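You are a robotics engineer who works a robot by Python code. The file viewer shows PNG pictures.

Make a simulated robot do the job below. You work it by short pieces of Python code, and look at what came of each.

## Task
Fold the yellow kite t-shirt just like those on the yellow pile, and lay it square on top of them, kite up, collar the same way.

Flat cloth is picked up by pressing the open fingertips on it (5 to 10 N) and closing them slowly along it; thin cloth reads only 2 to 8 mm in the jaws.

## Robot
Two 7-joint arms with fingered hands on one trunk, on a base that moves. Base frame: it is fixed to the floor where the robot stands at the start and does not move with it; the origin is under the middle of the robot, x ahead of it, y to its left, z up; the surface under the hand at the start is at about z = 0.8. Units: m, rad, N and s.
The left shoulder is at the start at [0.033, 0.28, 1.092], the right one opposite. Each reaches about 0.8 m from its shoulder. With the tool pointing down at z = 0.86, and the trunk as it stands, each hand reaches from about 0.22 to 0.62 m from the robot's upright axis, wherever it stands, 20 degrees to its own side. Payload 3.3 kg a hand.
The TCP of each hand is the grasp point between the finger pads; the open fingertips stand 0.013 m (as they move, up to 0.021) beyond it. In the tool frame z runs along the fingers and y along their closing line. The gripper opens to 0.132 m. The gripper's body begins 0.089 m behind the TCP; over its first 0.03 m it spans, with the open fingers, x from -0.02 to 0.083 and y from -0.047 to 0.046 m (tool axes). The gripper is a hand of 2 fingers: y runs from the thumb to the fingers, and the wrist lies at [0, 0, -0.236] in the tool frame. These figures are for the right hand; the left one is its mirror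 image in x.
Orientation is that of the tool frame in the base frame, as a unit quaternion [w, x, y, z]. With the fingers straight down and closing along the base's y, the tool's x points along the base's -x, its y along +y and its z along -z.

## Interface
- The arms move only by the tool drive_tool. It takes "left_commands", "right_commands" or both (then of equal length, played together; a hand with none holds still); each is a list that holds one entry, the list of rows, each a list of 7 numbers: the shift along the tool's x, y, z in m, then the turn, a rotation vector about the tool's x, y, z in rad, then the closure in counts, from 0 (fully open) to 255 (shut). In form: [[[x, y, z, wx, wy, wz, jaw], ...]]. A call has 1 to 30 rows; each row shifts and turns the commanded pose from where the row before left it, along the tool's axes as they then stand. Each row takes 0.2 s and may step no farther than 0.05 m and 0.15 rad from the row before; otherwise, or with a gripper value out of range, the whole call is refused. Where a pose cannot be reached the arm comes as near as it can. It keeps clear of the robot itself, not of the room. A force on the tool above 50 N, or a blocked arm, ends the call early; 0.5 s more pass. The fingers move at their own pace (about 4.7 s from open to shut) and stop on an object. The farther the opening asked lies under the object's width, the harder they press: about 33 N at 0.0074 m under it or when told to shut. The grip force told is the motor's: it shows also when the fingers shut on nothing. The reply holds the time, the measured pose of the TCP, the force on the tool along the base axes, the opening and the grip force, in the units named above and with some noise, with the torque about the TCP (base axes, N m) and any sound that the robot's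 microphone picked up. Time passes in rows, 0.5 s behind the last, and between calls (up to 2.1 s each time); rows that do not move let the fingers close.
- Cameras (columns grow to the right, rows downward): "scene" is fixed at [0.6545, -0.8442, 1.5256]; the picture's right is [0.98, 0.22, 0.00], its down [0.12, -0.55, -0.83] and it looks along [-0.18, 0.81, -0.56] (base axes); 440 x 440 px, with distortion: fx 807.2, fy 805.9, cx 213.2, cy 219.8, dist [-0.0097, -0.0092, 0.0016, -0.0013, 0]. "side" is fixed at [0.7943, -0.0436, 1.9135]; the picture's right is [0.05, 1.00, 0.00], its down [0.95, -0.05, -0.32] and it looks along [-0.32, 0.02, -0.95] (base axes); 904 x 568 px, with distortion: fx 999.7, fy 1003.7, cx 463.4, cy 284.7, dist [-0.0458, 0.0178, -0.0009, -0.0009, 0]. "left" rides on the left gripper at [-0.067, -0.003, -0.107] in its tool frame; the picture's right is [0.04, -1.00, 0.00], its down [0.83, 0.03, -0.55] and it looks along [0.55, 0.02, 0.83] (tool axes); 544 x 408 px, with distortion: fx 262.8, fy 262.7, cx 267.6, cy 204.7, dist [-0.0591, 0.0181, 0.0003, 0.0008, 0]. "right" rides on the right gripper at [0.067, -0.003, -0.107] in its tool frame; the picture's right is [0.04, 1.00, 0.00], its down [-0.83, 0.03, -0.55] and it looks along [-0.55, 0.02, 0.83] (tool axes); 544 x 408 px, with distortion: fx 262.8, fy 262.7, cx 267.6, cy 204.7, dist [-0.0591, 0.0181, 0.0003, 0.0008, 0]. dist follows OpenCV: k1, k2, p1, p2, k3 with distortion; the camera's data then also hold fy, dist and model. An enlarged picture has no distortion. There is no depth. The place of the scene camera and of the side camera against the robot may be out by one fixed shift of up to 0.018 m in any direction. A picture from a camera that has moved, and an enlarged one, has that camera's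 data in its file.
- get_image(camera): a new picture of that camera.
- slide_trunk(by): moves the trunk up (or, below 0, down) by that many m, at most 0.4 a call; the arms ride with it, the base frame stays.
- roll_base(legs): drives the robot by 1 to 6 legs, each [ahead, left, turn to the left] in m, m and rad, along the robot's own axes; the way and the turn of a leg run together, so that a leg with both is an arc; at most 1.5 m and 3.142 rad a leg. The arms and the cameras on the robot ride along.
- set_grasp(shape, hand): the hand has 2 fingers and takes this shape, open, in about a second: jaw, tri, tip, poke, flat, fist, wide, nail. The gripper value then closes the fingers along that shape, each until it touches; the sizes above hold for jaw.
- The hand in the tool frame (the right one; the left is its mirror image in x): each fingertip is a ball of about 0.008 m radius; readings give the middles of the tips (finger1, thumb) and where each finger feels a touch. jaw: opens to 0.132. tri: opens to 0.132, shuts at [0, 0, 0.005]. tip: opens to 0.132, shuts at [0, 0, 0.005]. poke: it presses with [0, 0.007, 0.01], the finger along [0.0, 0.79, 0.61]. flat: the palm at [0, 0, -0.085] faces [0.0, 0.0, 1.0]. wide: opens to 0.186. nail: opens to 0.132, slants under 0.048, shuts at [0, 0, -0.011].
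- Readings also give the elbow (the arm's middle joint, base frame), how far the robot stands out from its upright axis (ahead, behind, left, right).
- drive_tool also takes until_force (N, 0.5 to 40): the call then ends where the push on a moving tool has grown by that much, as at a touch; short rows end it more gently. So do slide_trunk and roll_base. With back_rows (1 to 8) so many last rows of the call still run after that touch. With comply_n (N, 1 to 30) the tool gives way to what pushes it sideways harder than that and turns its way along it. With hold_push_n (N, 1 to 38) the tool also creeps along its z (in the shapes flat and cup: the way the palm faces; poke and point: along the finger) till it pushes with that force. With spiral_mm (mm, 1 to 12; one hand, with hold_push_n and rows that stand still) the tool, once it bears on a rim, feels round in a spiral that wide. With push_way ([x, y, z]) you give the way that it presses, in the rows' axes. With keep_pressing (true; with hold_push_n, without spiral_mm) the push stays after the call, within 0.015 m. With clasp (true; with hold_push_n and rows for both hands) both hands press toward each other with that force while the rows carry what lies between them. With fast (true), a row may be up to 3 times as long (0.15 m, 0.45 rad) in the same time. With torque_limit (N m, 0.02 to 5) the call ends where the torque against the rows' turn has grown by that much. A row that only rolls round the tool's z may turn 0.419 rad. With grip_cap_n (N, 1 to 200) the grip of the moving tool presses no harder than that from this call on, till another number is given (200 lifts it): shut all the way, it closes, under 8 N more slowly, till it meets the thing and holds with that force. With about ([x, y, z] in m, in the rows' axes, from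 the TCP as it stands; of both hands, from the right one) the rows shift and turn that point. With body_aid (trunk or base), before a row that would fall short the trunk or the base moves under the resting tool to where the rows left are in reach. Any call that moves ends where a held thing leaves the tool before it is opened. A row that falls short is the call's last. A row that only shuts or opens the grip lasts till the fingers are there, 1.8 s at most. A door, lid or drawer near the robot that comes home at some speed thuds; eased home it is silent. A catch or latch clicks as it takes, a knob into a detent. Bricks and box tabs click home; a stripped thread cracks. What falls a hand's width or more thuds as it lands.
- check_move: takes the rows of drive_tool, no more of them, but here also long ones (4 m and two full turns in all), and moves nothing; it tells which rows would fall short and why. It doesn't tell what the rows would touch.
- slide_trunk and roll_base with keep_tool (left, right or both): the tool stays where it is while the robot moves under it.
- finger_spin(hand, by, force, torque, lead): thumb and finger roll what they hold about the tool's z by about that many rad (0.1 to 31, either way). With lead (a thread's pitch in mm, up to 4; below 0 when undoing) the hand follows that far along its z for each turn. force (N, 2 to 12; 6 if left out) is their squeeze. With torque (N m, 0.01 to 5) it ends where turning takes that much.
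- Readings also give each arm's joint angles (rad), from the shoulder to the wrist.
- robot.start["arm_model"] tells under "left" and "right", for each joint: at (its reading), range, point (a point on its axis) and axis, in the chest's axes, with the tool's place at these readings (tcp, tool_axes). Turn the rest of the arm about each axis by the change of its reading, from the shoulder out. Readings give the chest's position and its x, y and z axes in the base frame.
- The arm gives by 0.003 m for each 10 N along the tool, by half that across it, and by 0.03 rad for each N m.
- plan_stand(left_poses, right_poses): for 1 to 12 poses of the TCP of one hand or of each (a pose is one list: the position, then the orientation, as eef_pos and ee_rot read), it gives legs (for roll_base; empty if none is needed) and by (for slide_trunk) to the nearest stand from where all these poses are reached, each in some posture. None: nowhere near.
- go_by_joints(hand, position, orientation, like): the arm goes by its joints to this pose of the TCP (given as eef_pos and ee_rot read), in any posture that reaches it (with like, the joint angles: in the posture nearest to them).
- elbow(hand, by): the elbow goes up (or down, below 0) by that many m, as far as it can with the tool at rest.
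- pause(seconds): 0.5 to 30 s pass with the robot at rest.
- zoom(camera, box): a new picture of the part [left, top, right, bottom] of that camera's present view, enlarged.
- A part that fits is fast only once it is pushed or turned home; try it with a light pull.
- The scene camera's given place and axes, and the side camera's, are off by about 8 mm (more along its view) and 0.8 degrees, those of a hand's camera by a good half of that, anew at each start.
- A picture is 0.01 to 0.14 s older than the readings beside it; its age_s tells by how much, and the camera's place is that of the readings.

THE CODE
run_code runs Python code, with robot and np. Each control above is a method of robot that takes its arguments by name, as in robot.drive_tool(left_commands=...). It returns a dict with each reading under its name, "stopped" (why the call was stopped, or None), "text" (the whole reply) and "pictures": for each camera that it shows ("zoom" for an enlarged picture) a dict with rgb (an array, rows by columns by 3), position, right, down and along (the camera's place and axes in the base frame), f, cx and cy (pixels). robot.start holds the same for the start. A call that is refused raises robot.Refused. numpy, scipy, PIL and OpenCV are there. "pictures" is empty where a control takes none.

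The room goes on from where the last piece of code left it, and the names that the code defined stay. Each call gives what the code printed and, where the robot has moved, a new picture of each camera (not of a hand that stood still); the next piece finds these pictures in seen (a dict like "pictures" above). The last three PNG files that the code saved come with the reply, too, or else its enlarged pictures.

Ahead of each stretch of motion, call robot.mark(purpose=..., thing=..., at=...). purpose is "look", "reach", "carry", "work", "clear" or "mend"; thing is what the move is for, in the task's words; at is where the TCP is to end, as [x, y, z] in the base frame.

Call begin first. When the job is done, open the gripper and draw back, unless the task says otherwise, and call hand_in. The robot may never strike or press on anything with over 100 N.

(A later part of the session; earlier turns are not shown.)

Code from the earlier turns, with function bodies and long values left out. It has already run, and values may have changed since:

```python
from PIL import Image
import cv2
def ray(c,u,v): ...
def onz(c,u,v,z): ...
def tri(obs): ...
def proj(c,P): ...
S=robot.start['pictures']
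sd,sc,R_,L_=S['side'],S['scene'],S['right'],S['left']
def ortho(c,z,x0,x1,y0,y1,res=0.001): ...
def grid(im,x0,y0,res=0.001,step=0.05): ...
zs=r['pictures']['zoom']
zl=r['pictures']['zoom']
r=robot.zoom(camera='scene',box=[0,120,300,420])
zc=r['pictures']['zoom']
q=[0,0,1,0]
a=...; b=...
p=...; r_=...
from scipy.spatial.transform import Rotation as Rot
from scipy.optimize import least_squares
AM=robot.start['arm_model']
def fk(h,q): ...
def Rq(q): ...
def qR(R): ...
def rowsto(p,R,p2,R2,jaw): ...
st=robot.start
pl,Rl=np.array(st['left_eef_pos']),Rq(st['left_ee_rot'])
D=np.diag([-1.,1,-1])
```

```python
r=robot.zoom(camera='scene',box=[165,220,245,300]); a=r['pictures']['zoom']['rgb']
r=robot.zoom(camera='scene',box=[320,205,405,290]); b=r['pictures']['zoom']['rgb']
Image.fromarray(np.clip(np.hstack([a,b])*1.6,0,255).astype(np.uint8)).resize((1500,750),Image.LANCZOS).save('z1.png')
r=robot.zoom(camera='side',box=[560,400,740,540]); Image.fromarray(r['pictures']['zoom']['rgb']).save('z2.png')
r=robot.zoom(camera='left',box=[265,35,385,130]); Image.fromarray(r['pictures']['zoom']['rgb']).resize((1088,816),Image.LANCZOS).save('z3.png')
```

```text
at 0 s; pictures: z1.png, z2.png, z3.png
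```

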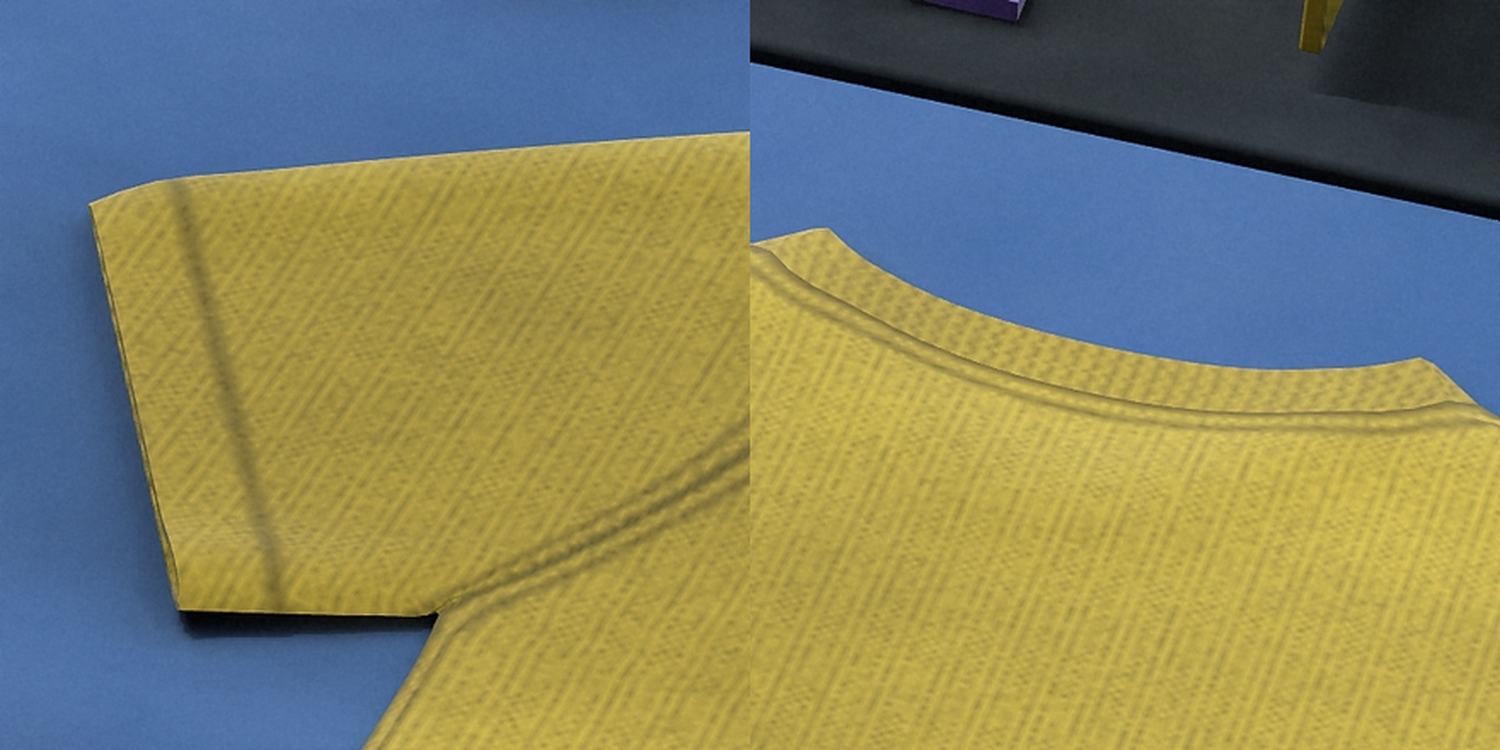

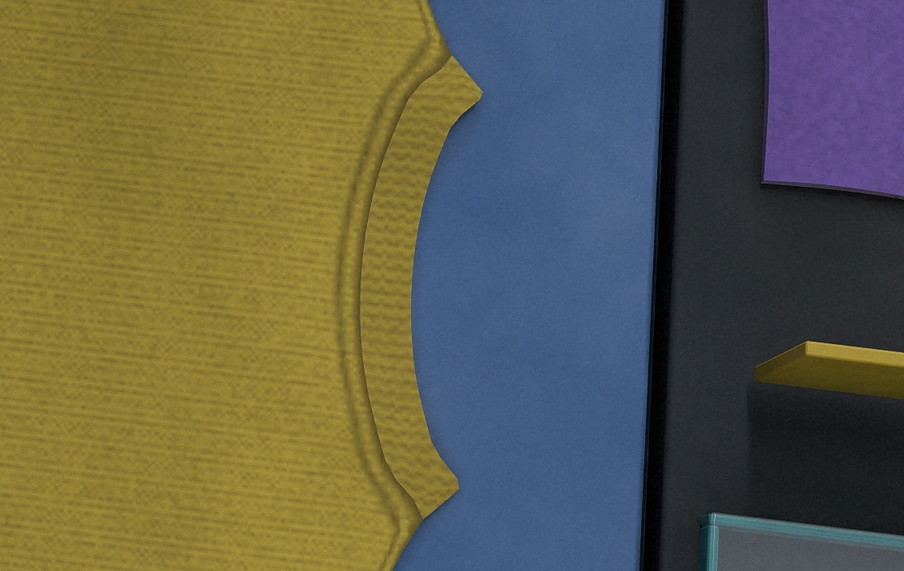

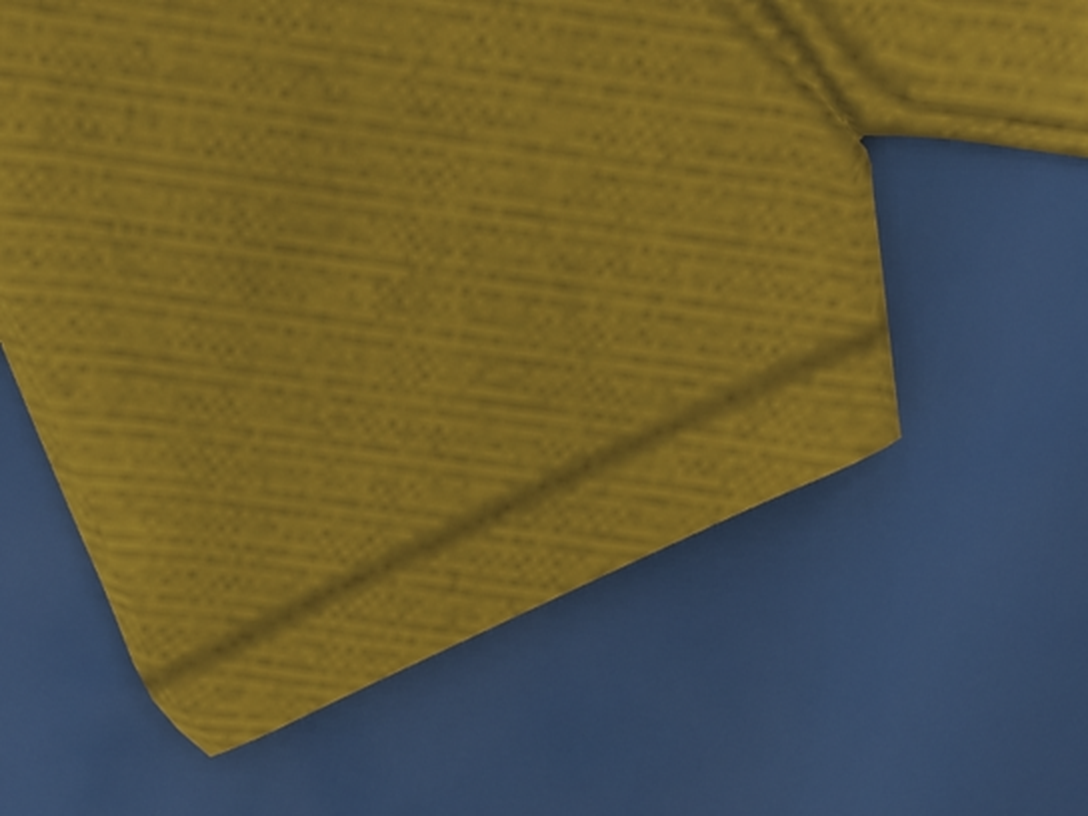

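```python
A=0.165
Vx=np.array([np.cos(A),-np.sin(A),0]);Ux=np.array([np.sin(A),np.cos(A),0]);Zx=np.array([0,0,1.])
TM=np.stack([Vx,Ux,Zx],1)   # table frame (v,u,z) -> base
def T(p): return TM.T@np.array(p,float)
def B(p): return TM@np.array(p,float)
r=robot.zoom(camera='side',box=[0,0,300,190]); zs=r['pictures']['zoom'];Image.fromarray(np.clip(zs['rgb']*1.6,0,255).astype(np.uint8)).save('z1.png')
r=robot.zoom(camera='left',box=[330,150,544,408]); zl=r['pictures']['zoom'];Image.fromarray(np.clip(zl['rgb']*1.6,0,255).astype(np.uint8)).resize((1088,816),Image.LANCZOS).save('z2.png')
r=robot.zoom(camera='right',box=[0,220,200,408]); Image.fromarray(r['pictures']['zoom']['rgb']).resize((1088,816),Image.LANCZOS).save('z3.png')
print('post foot',T(onz(sd,210,95,0)))
for z in (1.0,1.1,1.2,1.3,1.4): print(z,T(onz(sc,0,368,z)),T(onz(sc,235,439,z)))
print('table far right corner',T(onz(R_,27,310,0.803)),'near right',T(onz(sd,10,143,0.803)),T(onz(sd,0,178,0.803)))
for h in ('left','right'):
    p=np.array(st[h+'_eef_pos']);R=Rq(st[h+'_ee_rot'])
    for t in st[h+'_fingertips']: print(h,p+R@t,proj(sd,p+R@t),proj(sc,p+R@t))
```

```text
post foot [-0.2239 -0.5853  0.    ]
1.0 [ 0.4054 -0.3069  1.    ] [ 0.6326 -0.3033  1.    ]
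1.1 [ 0.4775 -0.3865  1.1   ] [ 0.6615 -0.3836  1.1   ]
1.2 [ 0.5496 -0.4661  1.2   ] [ 0.6903 -0.4639  1.2   ]
1.3 [ 0.6217 -0.5457  1.3   ] [ 0.7192 -0.5441  1.3   ]
1.4 [ 0.6937 -0.6253  1.4   ] [ 0.748  -0.6244  1.4   ]
table far right corner [ 0.9238 -0.5331  0.803 ] near right [ 0.296  -0.5384  0.803 ] [ 0.3439 -0.5381  0.803 ]
left [0.391  0.1955 1.0259] [[687.9347 176.3307]] [[192.5732  87.0298]]
left [0.3919 0.0472 1.0258] [[536.7667 183.7587]] [[165.9292 134.8081]]
right [ 0.3719 -0.0965  1.0219] [[388.7395 173.1588]] [[116.5151 193.432 ]]
right [ 0.3726 -0.2443  1.0218] [[237.9249 180.6342]] [[ 71.1877 269.9345]]
at 0 s; pictures: z1.png, z2.png, z3.png
```

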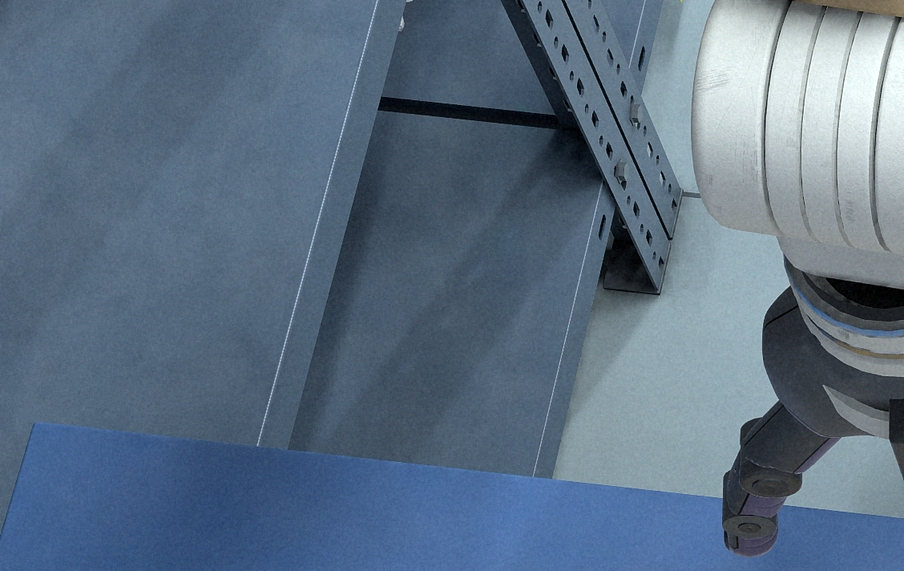

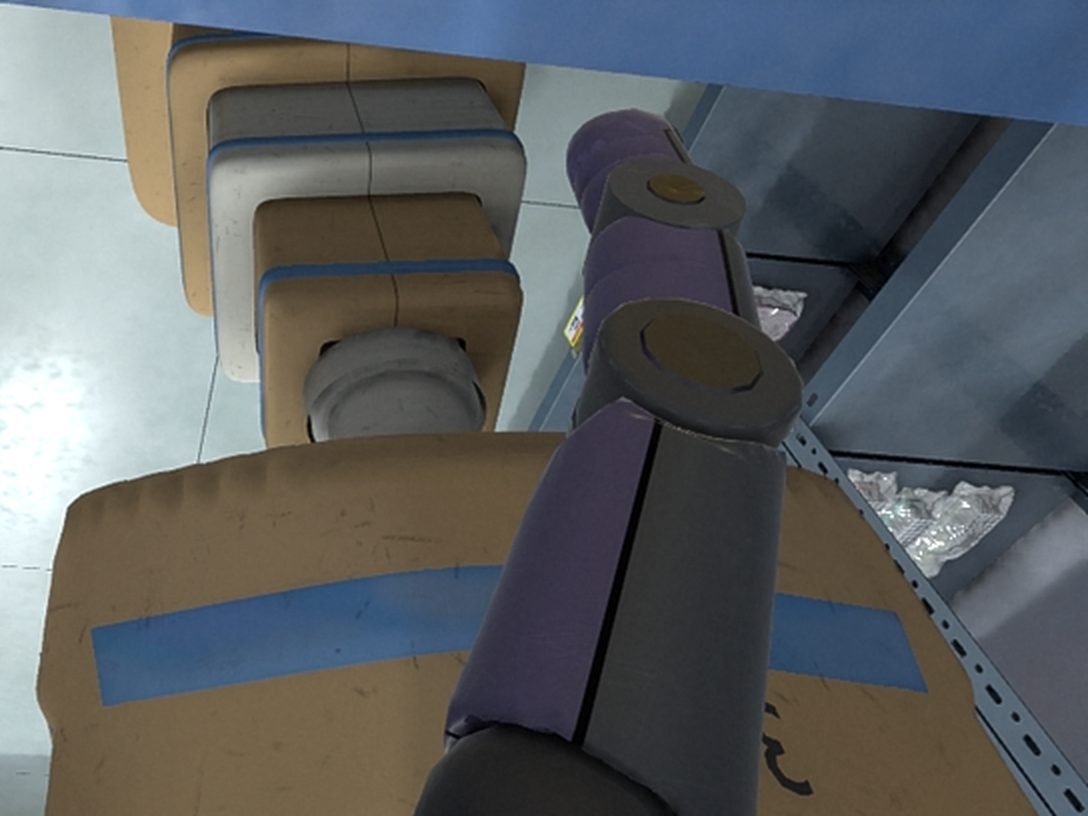

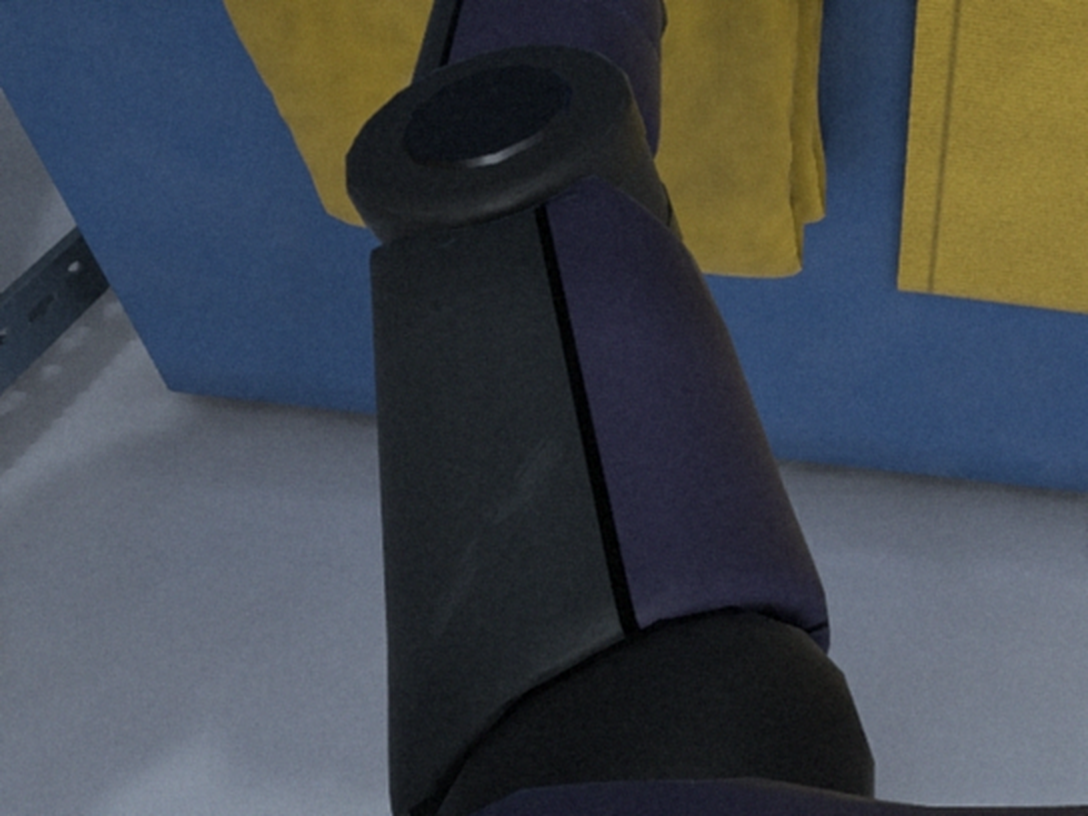

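```python
def patches(c,pts,half=14,sc_=8,gain=1.4):
    out=[]
    for (u,v) in pts:
        M=np.array([[1/sc_,0,u-half],[0,1/sc_,v-half]],float)
        im=cv2.warpAffine(c['rgb'],M,(2*half*sc_,2*half*sc_),flags=cv2.INTER_CUBIC|cv2.WARP_INVERSE_MAP)
        im=np.clip(im*gain,0,255).astype(np.uint8).copy();m=half*sc_
        cv2.circle(im,(m,m),3,(255,0,0),-1);cv2.rectangle(im,(0,0),(2*m-1,2*m-1),(255,255,255),1)
        cv2.putText(im,'%.1f,%.1f'%(u,v),(4,14),0,0.45,(255,255,255),1);out.append(im)
    while len(out)%6: out.append(np.zeros_like(out[0]))
    return np.vstack([np.hstack(out[i:i+6]) for i in range(0,len(out),6)])
Image.fromarray(patches(sd,[(280,283),(575,240),(492.5,277),(501,307),(658,424),(652,520),(700,173),(549,180),(401,169),(248,176),(10,143),(711,219),(116,290),(207,298),(43,473),(203,496),(75,305),(232,322)])).save('z1.png')
Image.fromarray(patches(R_,[(205.5,124.5),(484,108),(397,135),(396,161),(194,289),(308,317),(339,334),(318,307),(27,310),(49,145),(135,161),(171,287)])).save('z2.png')
Image.fromarray(np.vstack([patches(sc,[(175,241),(184,286),(212,286),(328,231),(397,246),(190,183),(80,263),(126,186),(174,127),(199,79)]),patches(L_,[(286,123),(368,87),(365,49),(161,144)])])).save('z3.png')
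```

```text
at 0 s; pictures: z1.png, z2.png, z3.png
```

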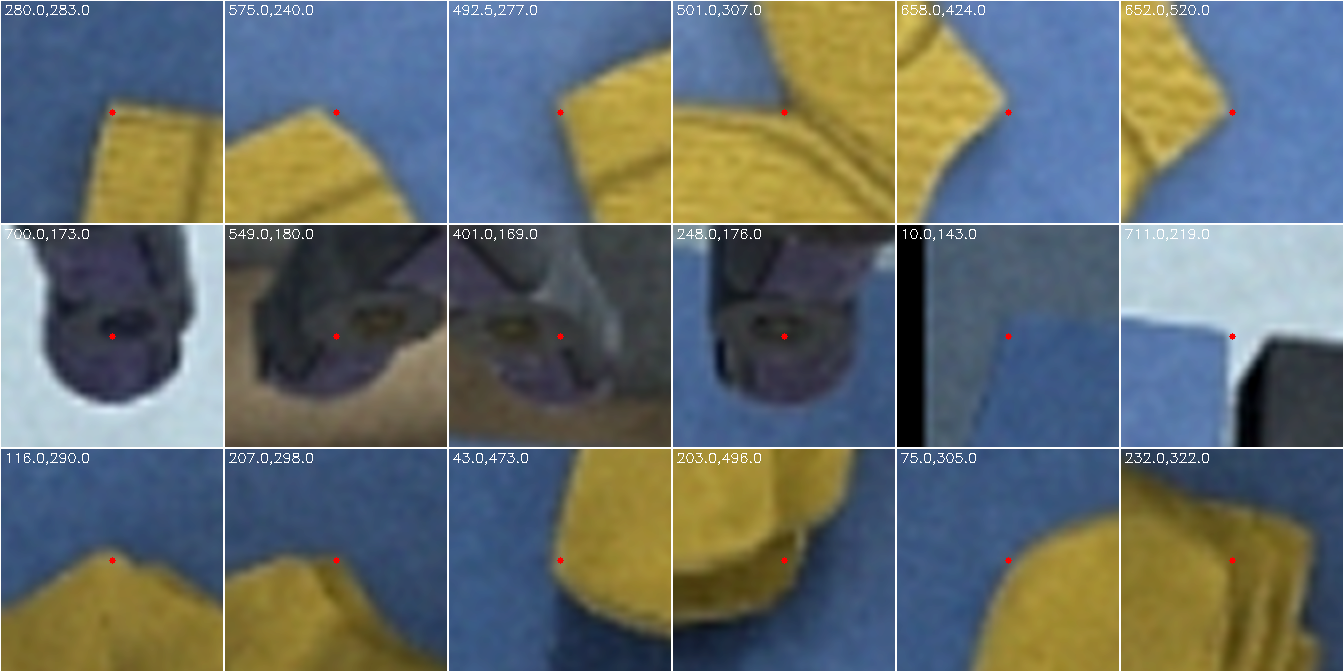

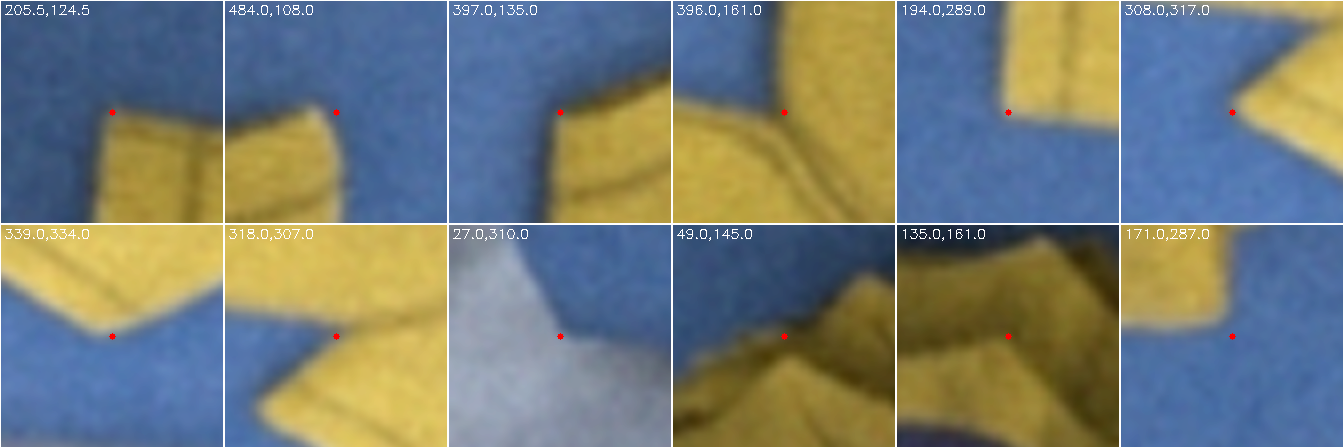

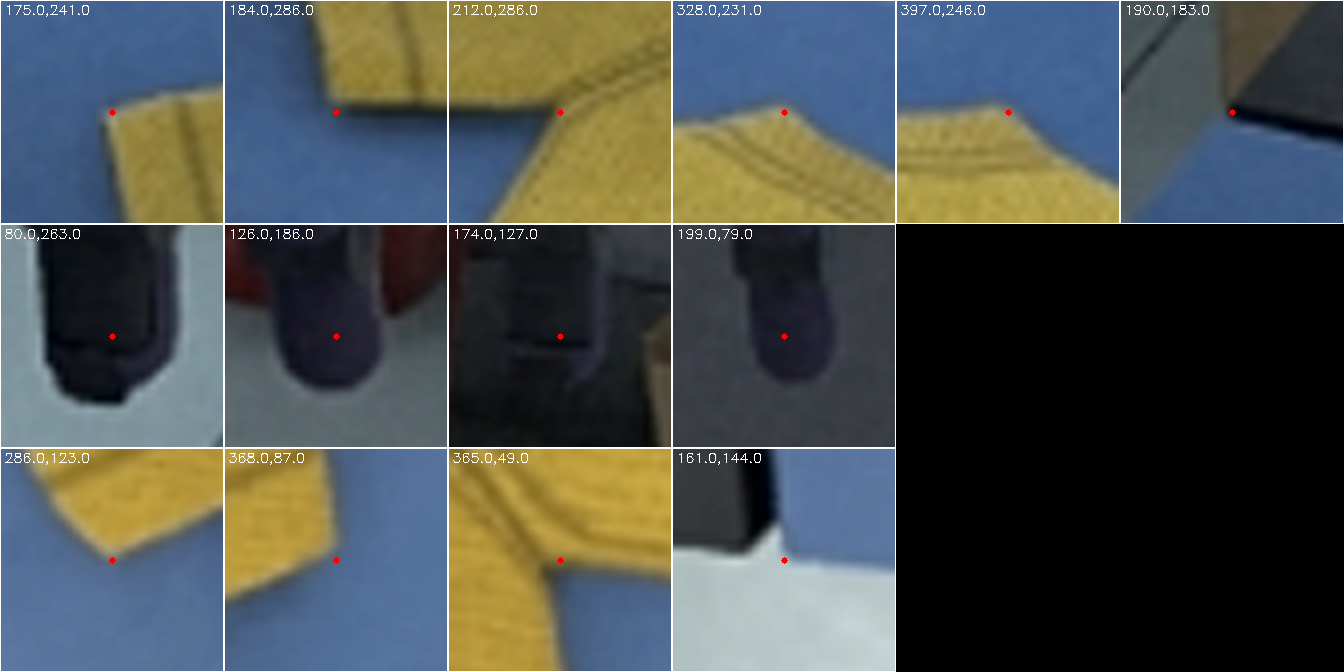

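```python
OBS={'hemN':{'side':(279.5,281.5),'right':(204.7,124.2)},
'slvNo':{'side':(572.7,239.4),'right':(481.5,107.2),'scene':(174.2,240.7),'left':(285.7,122.8)},
'slvNi':{'side':(492,275.6),'right':(396.6,135.3),'scene':(183.2,284.8),'left':(368.2,85.3)},
'pitN':{'side':(502,306.5),'right':(395.3,161.7),'scene':(211.8,285.3),'left':(363,49.3)},
'colN':{'side':(657.8,422.4),'scene':(328,230)},'colF':{'side':(651.5,519.3),'scene':(396.3,244.8)},
'tabNL':{'side':(710.3,218.7),'scene':(189.2,183.8),'left':(161,144)},
'pc1':{'side':(115.3,288.5),'right':(49.8,147.3)},'pc2':{'side':(202,297.5),'right':(134.5,161.3)},
'pfl':{'side':(200.5,493.5),'right':(169.8,285.3)}}
def tips(s,h):
    p=np.array(s[h+'_eef_pos']);R=Rq(s[h+'_ee_rot']);return [p+R@np.array(t) for t in s[h+'_fingertips']]
tl,tr=tips(st,'left'),tips(st,'right')
KN=[(tl[0],'side',(700,173)),(tl[1],'side',(547.5,180)),(tr[0],'side',(400.5,169.5)),(tr[1],'side',(248.3,176.3)),
(tr[1],'scene',(79.7,263.5)),(tr[0],'scene',(125,186)),(tl[1],'scene',(173.5,127)),(tl[0],'scene',(200,79))]
def adj(c,d):
    c=dict(c);M=np.stack([c['right'],c['down'],c['along']],1);dr=M@d[3:]
    Rr=Rot.from_rotvec(dr).as_matrix()
    c['position']=np.array(c['position'])+M@d[:3]
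    for k in('right','down','along'): c[k]=Rr@np.array(c[k])
    return c
CN=['side','scene','right','left'];names=list(OBS)
X0=np.concatenate([np.zeros(24)]+[tri([(S[c],*uv) for c,uv in OBS[n].items()])[0] for n in names])
def resid(x):
    C={c:adj(S[c],x[6*i:6*i+6]) for i,c in enumerate(CN)};r=[]
    for j,n in enumerate(names):
        P=x[24+3*j:27+3*j]
        for c,uv in OBS[n].items(): r+=list((proj(C[c],P)[0]-uv)/0.6)
    for P,c,uv in KN: r+=list((proj(C[c],P)[0]-uv)/1.0)
    for i,c in enumerate(CN):
        s=(0.012,0.012) if i<2 else (0.003,0.006)
        r+=list(x[6*i:6*i+3]/s[0])+list(x[6*i+3:6*i+6]/s[1])
    zs=x[24:].reshape(-1,3)[:6,2];r+=list((zs-zs.mean())/0.002)
    return np.array(r)
sol=least_squares(resid,X0);print(sol.cost)
CAL={c:sol.x[6*i:6*i+6] for i,c in enumerate(CN)};print(CAL)
for j,n in enumerate(names): print(n,T(sol.x[24+3*j:27+3*j]))
C0={c:adj(S[c],CAL[c]) for c in CN}
zc=sol.x[24:].reshape(-1,3)[:6,2].mean();print(zc)
for n,uv in (('hemF',(193.3,289)),('slvFi',(308.2,316)),('slvFo',(338.2,334)),('pitF',(319.5,305.7))): print(n,T(onz(C0['right'],*uv,zc)))
for n,uv in (('far right',(42.3,474.5)),('far left',(200.5,493.5)),('near right',(75,305)),('near left',(231.3,323))): print('pile',n,T(onz(C0['side'],*uv,0.852)))
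def orthoT(c,z,v0=0.28,v1=0.92,u0=-0.46,u1=0.34,res=0.0007):
    c=dict(c)
    for k in ('position','right','down','along'): c[k]=T(c[k])
    return grid(ortho(c,z,v0,v1,u0,u1,res),v0,u0,res)
Image.fromarray(orthoT(C0['side'],zc)).save('o1.png');Image.fromarray(orthoT(C0['right'],zc)).save('o2.png');Image.fromarray(orthoT(C0['side'],0.852,0.42,0.75,-0.46,-0.13,0.0004)).save('o3.png')
```

```text
11.101209558743943
{'side': array([-0.0105,  0.0018,  0.0031, -0.0016,  0.    , -0.0034]), 'scene': array([ 0.0065, -0.0008, -0.0012, -0.0107, -0.017 ,  0.0075]), 'right': array([-0.0018,  0.0004, -0.0015,  0.0001, -0.0041,  0.0045]), 'left': array([ 0.0023, -0.0046, -0.0027,  0.0082,  0.0004,  0.0074])}
hemN [ 0.4412 -0.1813  0.8023]
slvNo [0.3472 0.1557 0.8024]
slvNi [0.404  0.0652 0.8031]
pitN [0.4399 0.0816 0.801 ]
colN [0.5545 0.2695 0.8015]
colF [0.6611 0.2691 0.8019]
tabNL [0.2986 0.3189 0.7973]
pc1 [ 0.487  -0.3519  0.8508]
pc2 [ 0.4857 -0.2524  0.851 ]
pfl [ 0.698  -0.2096  0.8556]
0.8020442581617758
hemF [ 0.7693 -0.1807  0.802 ]
slvFi [0.8084 0.065  0.802 ]
slvFo [0.8633 0.1538 0.802 ]
pitF [0.7691 0.0775 0.802 ]
pile far right [ 0.6994 -0.3816  0.852 ]
pile far left [ 0.6977 -0.2106  0.852 ]
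pile near right [ 0.5118 -0.392   0.852 ]
pile near left [ 0.511 -0.214  0.852]
at 0 s; pictures: o1.png, o2.png, o3.png
```

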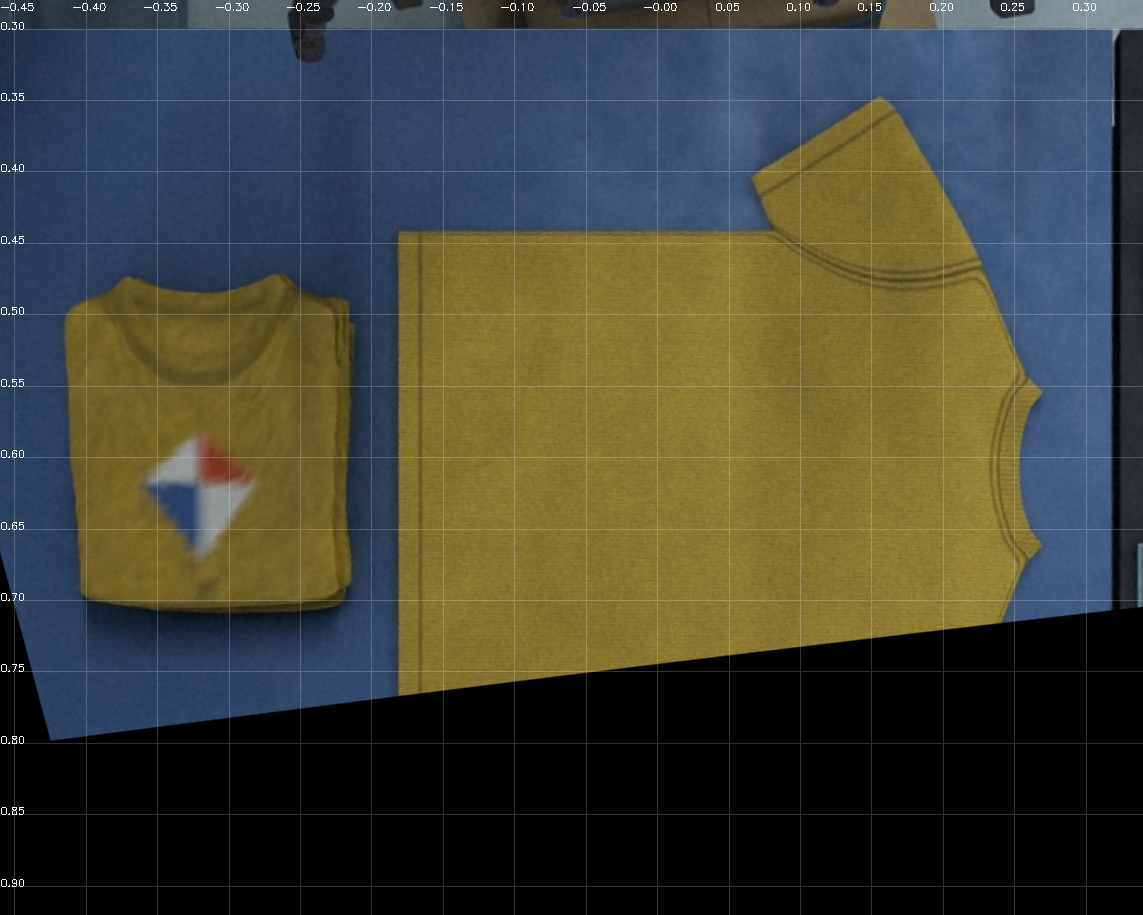

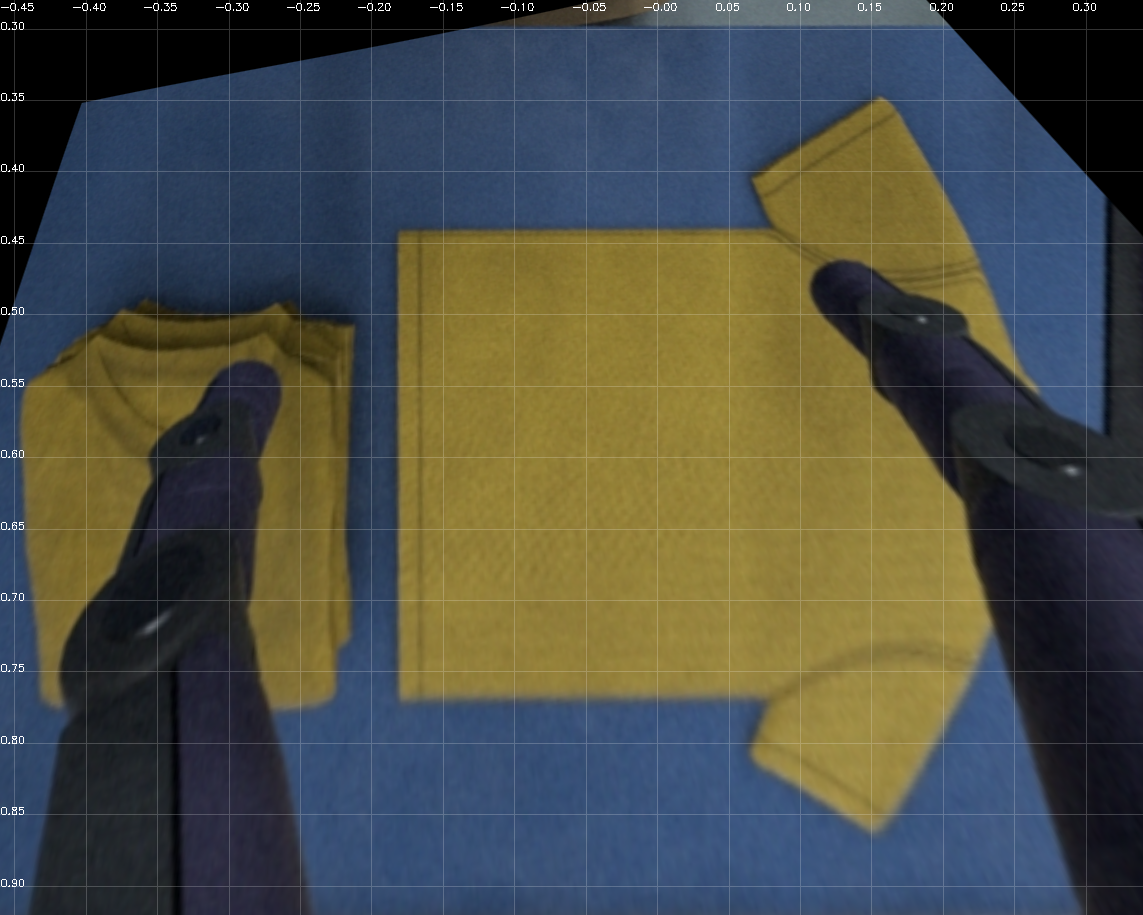

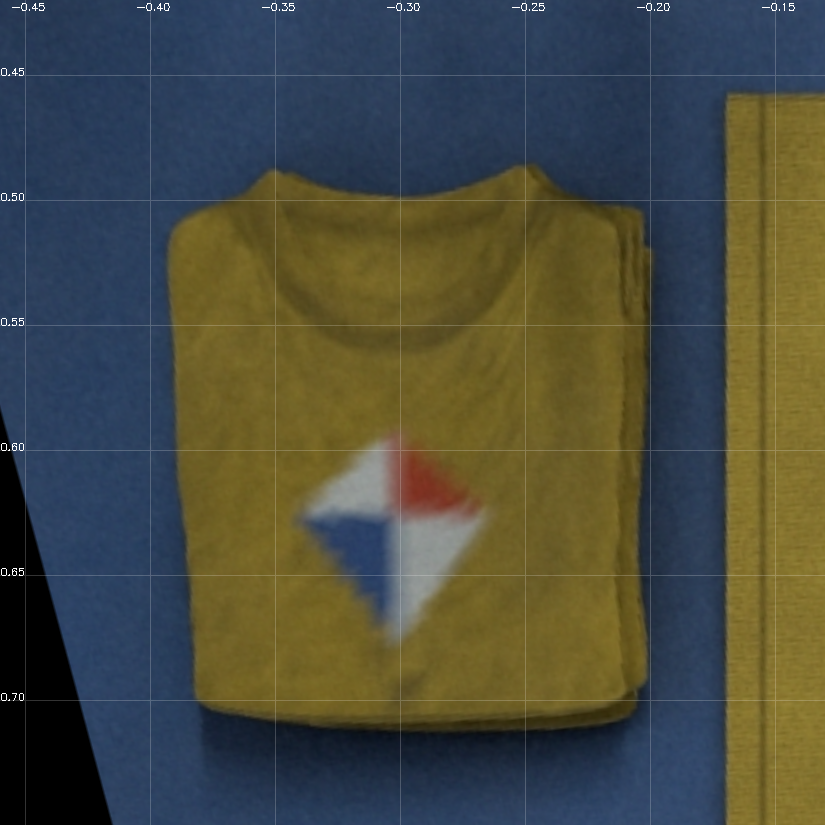

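```python
def Rt(yaw=0,tv=0,tu=0):
    # tool orientation in table frame: yaw about z, tv>0 fingers point to +v, tu>0 fingers point to +u
    return Rot.from_rotvec([tu,-tv,0]).as_matrix()@Rot.from_rotvec([0,0,yaw]).as_matrix()@D
def Rtc(yaw=0,t=0):
    # tilt about the closing axis
    return Rot.from_rotvec([0,0,yaw]).as_matrix()@Rot.from_rotvec([0,-t,0]).as_matrix()@D
def chk(h,poses,s=st):
    p=np.array(s[h+'_eef_pos']);R=Rq(s[h+'_ee_rot']);rows=[]
    for p2,R2 in poses:
        rows.append(rowsto(p,R,p2,R2,190));p,R=np.array(p2),R2
    t=robot.check_move(**{h+'_commands':[rows]})['text'];return t.split('\n')[0][:260]
for x,t in ((0.227,0),(0.227,-0.3),(0.26,0),(0.26,-0.2),(0.30,0),(0.55,0),(0.58,0),(0.62,0.3),(0.66,0.4),(0.69,0.5),(0.69,0.7),(0.72,0.7),(0.74,0.9)):
    print('L',x,t,chk('left',[([x,0.131,0.812],Rtc(0,t))]))
for x,t in ((0.3,0),(0.55,0),(0.61,0.2),(0.61,0.4),(0.65,0.5)):
    print('R',x,t,chk('right',[([x,-0.147,0.812],Rtc(0,t))]))
```

```text
L 0.227 0 every row is in reach
L 0.227 -0.3 every row is in reach
L 0.26 0 every row is in reach
L 0.26 -0.2 every row is in reach
L 0.3 0 every row is in reach
L 0.55 0 left hand would fall short: row 1 (row 1: joint 3 at its end (1 is at the shoulder); short by 0.023 m and 0.0 rad; another posture of the arm reaches the last pose; with body_aid the robot looks for a place from which the rows are in reach)
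L 0.58 0 left hand would fall short: row 1 (row 1: joint 3 at its end (1 is at the shoulder); short by 0.073 m and 0.0 rad; the last pose is in reach with the trunk moved by -0.05 m; with body_aid the robot looks for a place from which the rows are in reach)
L 0.62 0.3 every row is in reach
L 0.66 0.4 left hand would fall short: row 1 (row 1: joint 3 at its end (1 is at the shoulder); short by 0.032 m and 0.035 rad; another posture of the arm reaches the last pose; with body_aid the robot looks for a place from which the rows are in reach)
L 0.69 0.5 left hand would fall short: row 1 (row 1: joint 3 at its end (1 is at the shoulder); short by 0.043 m and 0.052 rad; the last pose is in reach with the trunk moved by -0.05 m; with body_aid the robot looks for a place from which the rows are in reach)
L 0.69 0.7 every row is in reach
L 0.72 0.7 left hand would fall short: row 1 (row 1: joint 3 at its end (1 is at the shoulder); short by 0.021 m and 0.035 rad; another posture of the arm reaches the last pose; with body_aid the robot looks for a place from which the rows are in reach)
L 0.74 0.9 every row is in reach
R 0.3 0 every row is in reach
R 0.55 0 right hand would fall short: row 1 (row 1: joint 3 at its end (1 is at the shoulder); short by 0.013 m and 0.0 rad; another posture of the arm reaches the last pose; with body_aid the robot looks for a place from which the rows are in reach)
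R 0.61 0.2 right hand would fall short: row 1 (row 1: joint 3 at its end (1 is at the shoulder); short by 0.023 m and 0.017 rad; another posture of the arm reaches the last pose; with body_aid the robot looks for a place from which the rows are in reach)
R 0.61 0.4 every row is in reach
R 0.65 0.5 every row is in reach
at 0 s; pictures: scene, side
```

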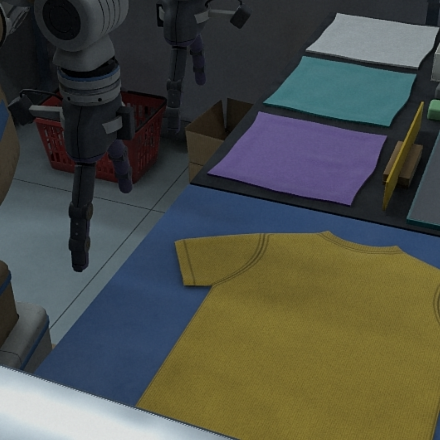

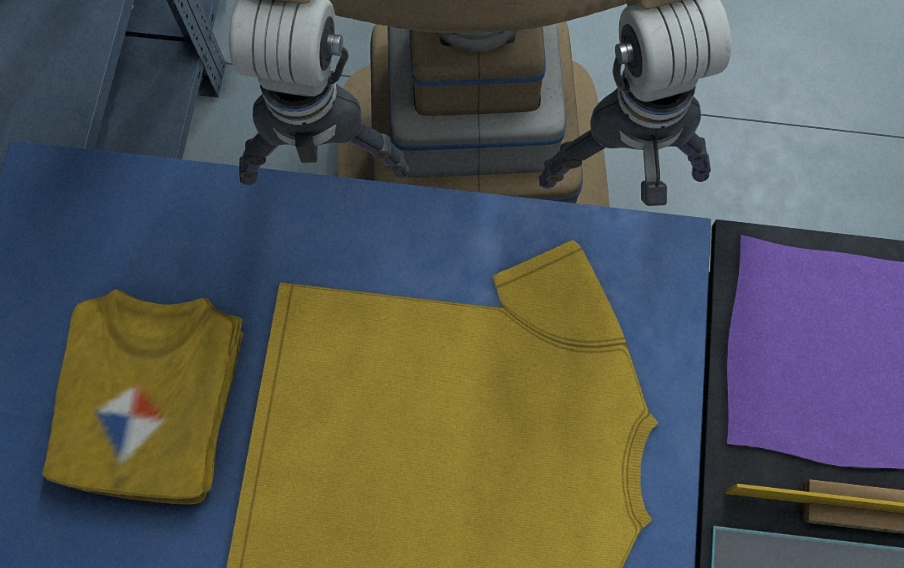

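```python
from scipy.spatial.transform import Slerp
cur=dict(st)
def upd(r):
    global cur
    cur=r;return r
def pose(h): return np.array(cur[h+'_eef_pos']),Rq(cur[h+'_ee_rot'])
def poseT(h):
    p,R=pose(h);return T(p),TM.T@R
def toB(p,R): return B(p),TM@R
def mkrows(h,poses,jaws,start=None):
    p,R=pose(h) if start is None else start;rows=[]
    for (p2,R2),j in zip(poses,jaws):
        rows.append(rowsto(p,R,p2,R2,float(j)));p,R=np.array(p2,float),R2
    return rows
def ease(n,e=0.6):
    s=np.arange(1,n+1)/n;return (1-e)*s+e*(0.5-0.5*np.cos(np.pi*s))
def line(a,b,n,e=0.6):
    sl=Slerp([0,1],Rot.from_matrix([a[1],b[1]]))
    return [(np.array(a[0])+(np.array(b[0])-np.array(a[0]))*s,sl(min(s,1)).as_matrix()) for s in ease(n,e)]
def status(r=None):
    r=r or cur
    print('t',r['time_s'],'stopped',r['stopped'],'base',r['robot x, y, heading'],'chest',r['chest position'])
    for h in('left','right'):
        print(h,'T',T(r[h+'_eef_pos']),'z-axis',T(Rq(r[h+'_ee_rot'])[:,2]).round(2),'F',T(r[h+'_contact_force']).round(1),'gap',r[h+'_finger_gap'],'grip',r[h+'_gripper_force'],'elbow',T(r[h+'_elbow']).round(3),'\n   q',r[h+'_joint angles'],'tips',r[h+'_fingertips'])
def drive(L=None,R=None,jl=None,jr=None,check=False,**kw):
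    a={}
    for h,P,j in(('left',L,jl),('right',R,jr)):
        if P is not None:
            j=[j]*len(P) if np.isscalar(j) else j
            a[h+'_commands']=[mkrows(h,P,j)]
    if check:
        t=robot.check_move(**a)['text'];print(t);return t
    r=upd(robot.drive_tool(**a,**kw));return r
d=0.15
Lp=(np.array([0.377-d,0.131,0.88]),Rtc(0.56,0));Rp=(np.array([0.453-d,-0.147,0.88]),Rtc(0,0))
PL,PR=line(pose('left'),Lp,12),line(pose('right'),Rp,12)
t=drive(PL,PR,187,187,check=True)
if 'short' not in t:
    robot.mark(purpose='reach',thing='near sleeve and hem corner of the yellow kite t-shirt',at=list(map(float,Lp[0])))
    r=drive(PL,PR,187,187);print(r['text']);status()
```

```text
every row is in reach
left fingertips at the last pose, as now bent (base frame): [[0.187, 0.194, 0.876], [0.266, 0.068, 0.876]]
right fingertips at the last pose, as now bent (base frame): [[0.302, -0.073, 0.876], [0.302, -0.221, 0.876]]
time_s: 3.5
left_eef_pos: [0.226, 0.1314, 0.8805]
left_ee_rot: [0.001, -0.275, 0.961, 0.0]
left_contact_force: [0.1, 0.2, -0.5]
left_moment: [-0.03, 0.03, 0.02]
left_finger_gap: 0.036
left_gripper_force: 0.1
left_shape: jaw
left_fingertips: [[-0.0004, 0.0245, 0.0043], [-0.0003, -0.0266, 0.0038]]
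left_joint angles: [2.288, 0.23, -1.737, 2.466, -1.059, 0.38, -0.304]
left_elbow: [0.267, 0.32, 1.264]
right_eef_pos: [0.3022, -0.1471, 0.8812]
right_ee_rot: [-0.001, -0.001, 1.0, 0.0]
right_contact_force: [-0.2, 0.1, 0.3]
right_moment: [-0.01, -0.03, -0.01]
right_finger_gap: 0.035
right_gripper_force: 0.0
right_shape: jaw
right_fingertips: [[0.0003, 0.0266, 0.0043], [-0.0002, -0.0262, 0.0053]]
right_joint angles: [2.32, 0.291, -1.969, 2.204, -1.037, 0.422, 1.894]
right_elbow: [0.262, -0.339, 1.265]
left joints allow a turn about the tool's z of: [2.618, -3.316]
right joints allow a turn about the tool's z of: [1.047, -4.887]
trunk travel left (down, up): [-0.374, 0.386]
robot x, y, heading: [0.0007, 0.0006, 0.005]
stands out: [0.35, 0.28, 0.39, 0.41]
chest position: [0.0171, -0.0001, 1.0921]
chest axes: [[0.9977, 0.0, -0.0673], [0.0, 1.0, 0.0001], [0.0673, -0.0001, 0.9977]]
t 3.5 stopped None base [0.0007, 0.0006, 0.005] chest [0.0171, -0.0001, 1.0921]
left T [0.2013 0.1667 0.8805] z-axis [ 0.  0. -1.] F [ 0.1  0.2 -0.5] gap 0.036 grip 0.1 elbow [0.211 0.36  1.264] 
   q [2.288, 0.23, -1.737, 2.466, -1.059, 0.38, -0.304] tips [[-0.0004, 0.0245, 0.0043], [-0.0003, -0.0266, 0.0038]]
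right T [ 0.3223 -0.0955  0.8812] z-axis [-0. -0. -1.] F [-0.2  0.1  0.3] gap 0.035 grip 0.0 elbow [ 0.314 -0.291  1.265] 
   q [2.32, 0.291, -1.969, 2.204, -1.037, 0.422, 1.894] tips [[0.0003, 0.0266, 0.0043], [-0.0002, -0.0262, 0.0053]]
at 3 s; pictures: scene, right, left, side
```

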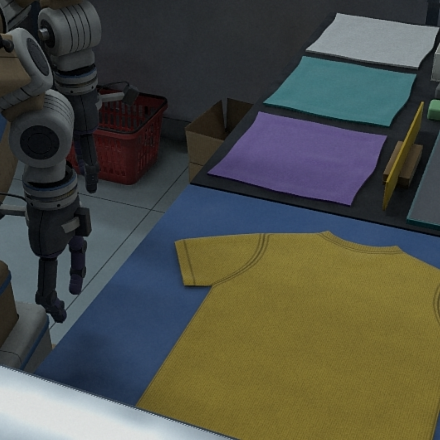

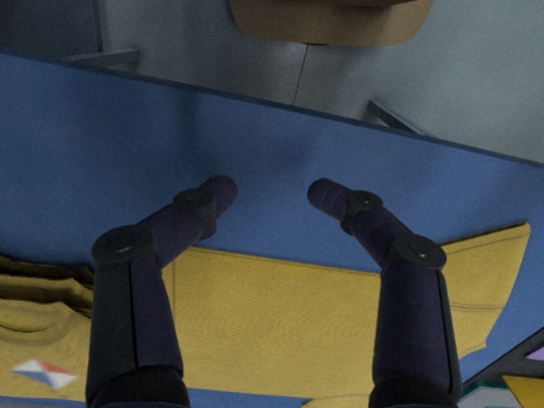

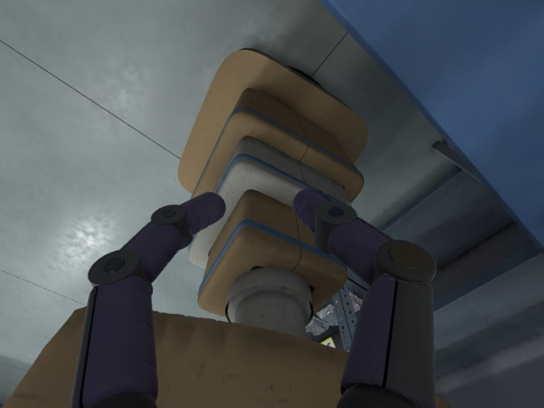

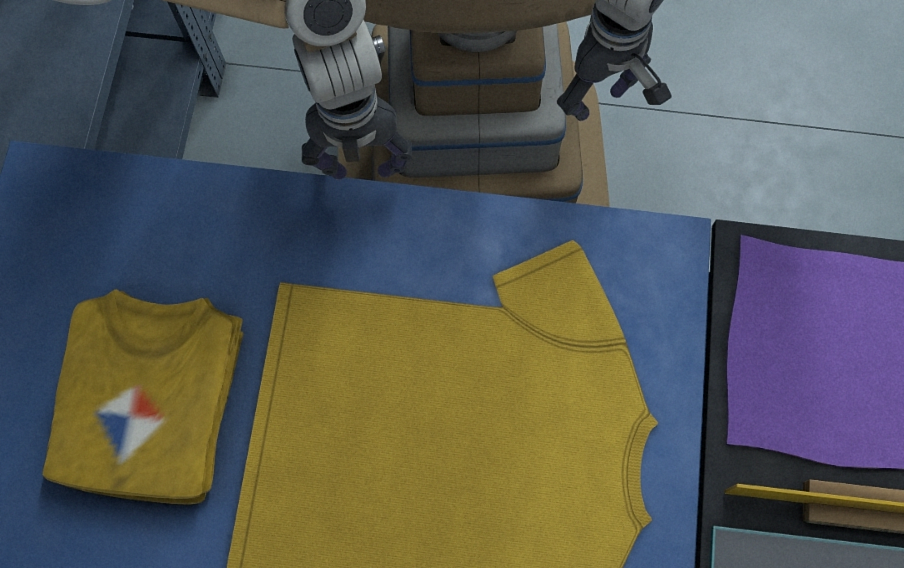

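```python
def cam(n,src=None):
    return adj((src or seen)[n],CAL[n])
cr=cam('right')
for uv in ((368,108),(375,101),(138,62),(140,50)): print('leg foot',T(onz(cr,*uv,0.0)))
p,R=pose('right')
def intool(c,uv,p,R,x):
    o,r_=ray(c,*uv);o=R.T@(o-p);r_=R.T@r_;return o+r_*(x-o[0])/r_[0]
for uv,x in (((222,191),0),((323,194),0),((194,198),0.011),((362,202),0.011),((121,243),0.012),((420,251),0.012),((91,262),0),((445,270),0),((86,400),0),((459,398),0)): print(uv,intool(cr,uv,p,R,x))
r=robot.zoom(camera='right',box=[50,0,480,200]); Image.fromarray(np.clip(r['pictures']['zoom']['rgb']*1.5,0,255).astype(np.uint8)).resize((1088,816),Image.LANCZOS).save('z1.png')
cl=cam('left')
for z in (0.1,0.2,0.3): print(z,onz(cl,243,49,z),onz(cl,367,125,z),onz(cr,330,44,z))
```

```text
leg foot [0.4049 0.2947 0.    ]
leg foot [0.3761 0.31   0.    ]
leg foot [ 0.417  -0.5299 -0.    ]
leg foot [ 0.3788 -0.5216  0.    ]
(222, 191) [ 0.     -0.0245  0.0027]
(323, 194) [0.     0.026  0.0029]
(194, 198) [ 0.011  -0.0314 -0.0219]
(362, 202) [ 0.011   0.0361 -0.0209]
(121, 243) [ 0.012  -0.0471 -0.0503]
(420, 251) [ 0.012   0.0457 -0.0501]
(91, 262) [ 0.     -0.0624 -0.0474]
(445, 270) [ 0.      0.0611 -0.0467]
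(86, 400) [ 0.     -0.0412 -0.0876]
(459, 398) [ 0.      0.0421 -0.086 ]
0.1 [0.2316 0.2119 0.1   ] [ 0.2361 -0.257   0.1   ] [0.2492 0.0309 0.1   ]
0.2 [0.2383 0.2066 0.2   ] [ 0.2422 -0.2094  0.2   ] [0.2476 0.0105 0.2   ]
0.3 [0.2449 0.2014 0.3   ] [ 0.2483 -0.1619  0.3   ] [ 0.2461 -0.01    0.3   ]
at 3 s; pictures: z1.png
```

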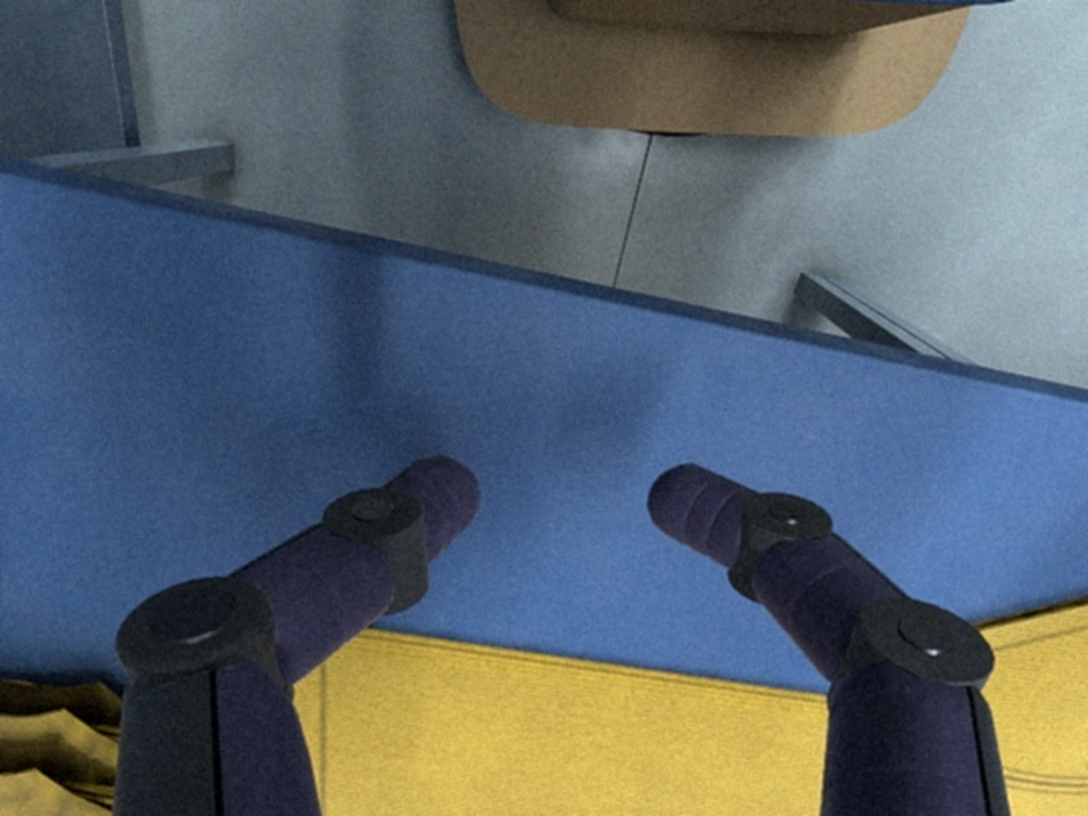

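```python
def leg_to(v,u,hT):
    x,y,h=cur['robot x, y, heading'];tgt=B([v,u,0]);th=(hT-A)-h
    dd=Rot.from_rotvec([0,0,-h]).as_matrix()@(tgt-np.array([x,y,0]))
    if abs(th)<1e-4: return [float(dd[0]),float(dd[1]),0.]
    M=np.array([[np.sin(th),np.cos(th)-1],[1-np.cos(th),np.sin(th)]])/th
    a=np.linalg.solve(M,dd[:2]);return [float(a[0]),float(a[1]),float(th)]
lg=leg_to(0.155,-0.015,0);print(lg)
robot.mark(purpose='reach',thing='near sleeve and hem corner of the yellow kite t-shirt',at=list(map(float,B([0.381,0.116,0.88]))))
r=upd(robot.roll_base(legs=[lg]));status();print(T(list(r['robot x, y, heading'][:2])+[0]))
```

```text
[0.15270093288686423, -0.028793667112375996, -0.17]
t 5.5 stopped None base [0.1497, -0.038, -0.166] chest [0.1677, -0.0439, 1.0921]
left T [0.3819 0.1155 0.8806] z-axis [ 0.  0. -1.] F [ 0.2 -0.4 -0.2] gap 0.036 grip 0.1 elbow [0.422 0.303 1.264] 
   q [2.288, 0.232, -1.737, 2.464, -1.059, 0.382, -0.307] tips [[-0.0004, 0.0245, 0.0043], [-0.0003, -0.0266, 0.0038]]
right T [ 0.4573 -0.1631  0.8807] z-axis [-0. -0. -1.] F [-0.1 -0.   0.4] gap 0.035 grip 0.0 elbow [ 0.417 -0.354  1.264] 
   q [2.318, 0.291, -1.969, 2.203, -1.037, 0.422, 1.894] tips [[0.0003, 0.0266, 0.0043], [-0.0002, -0.0262, 0.0053]]
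[ 0.1539 -0.0129  0.    ]
at 6 s; pictures: scene, right, left, side
```

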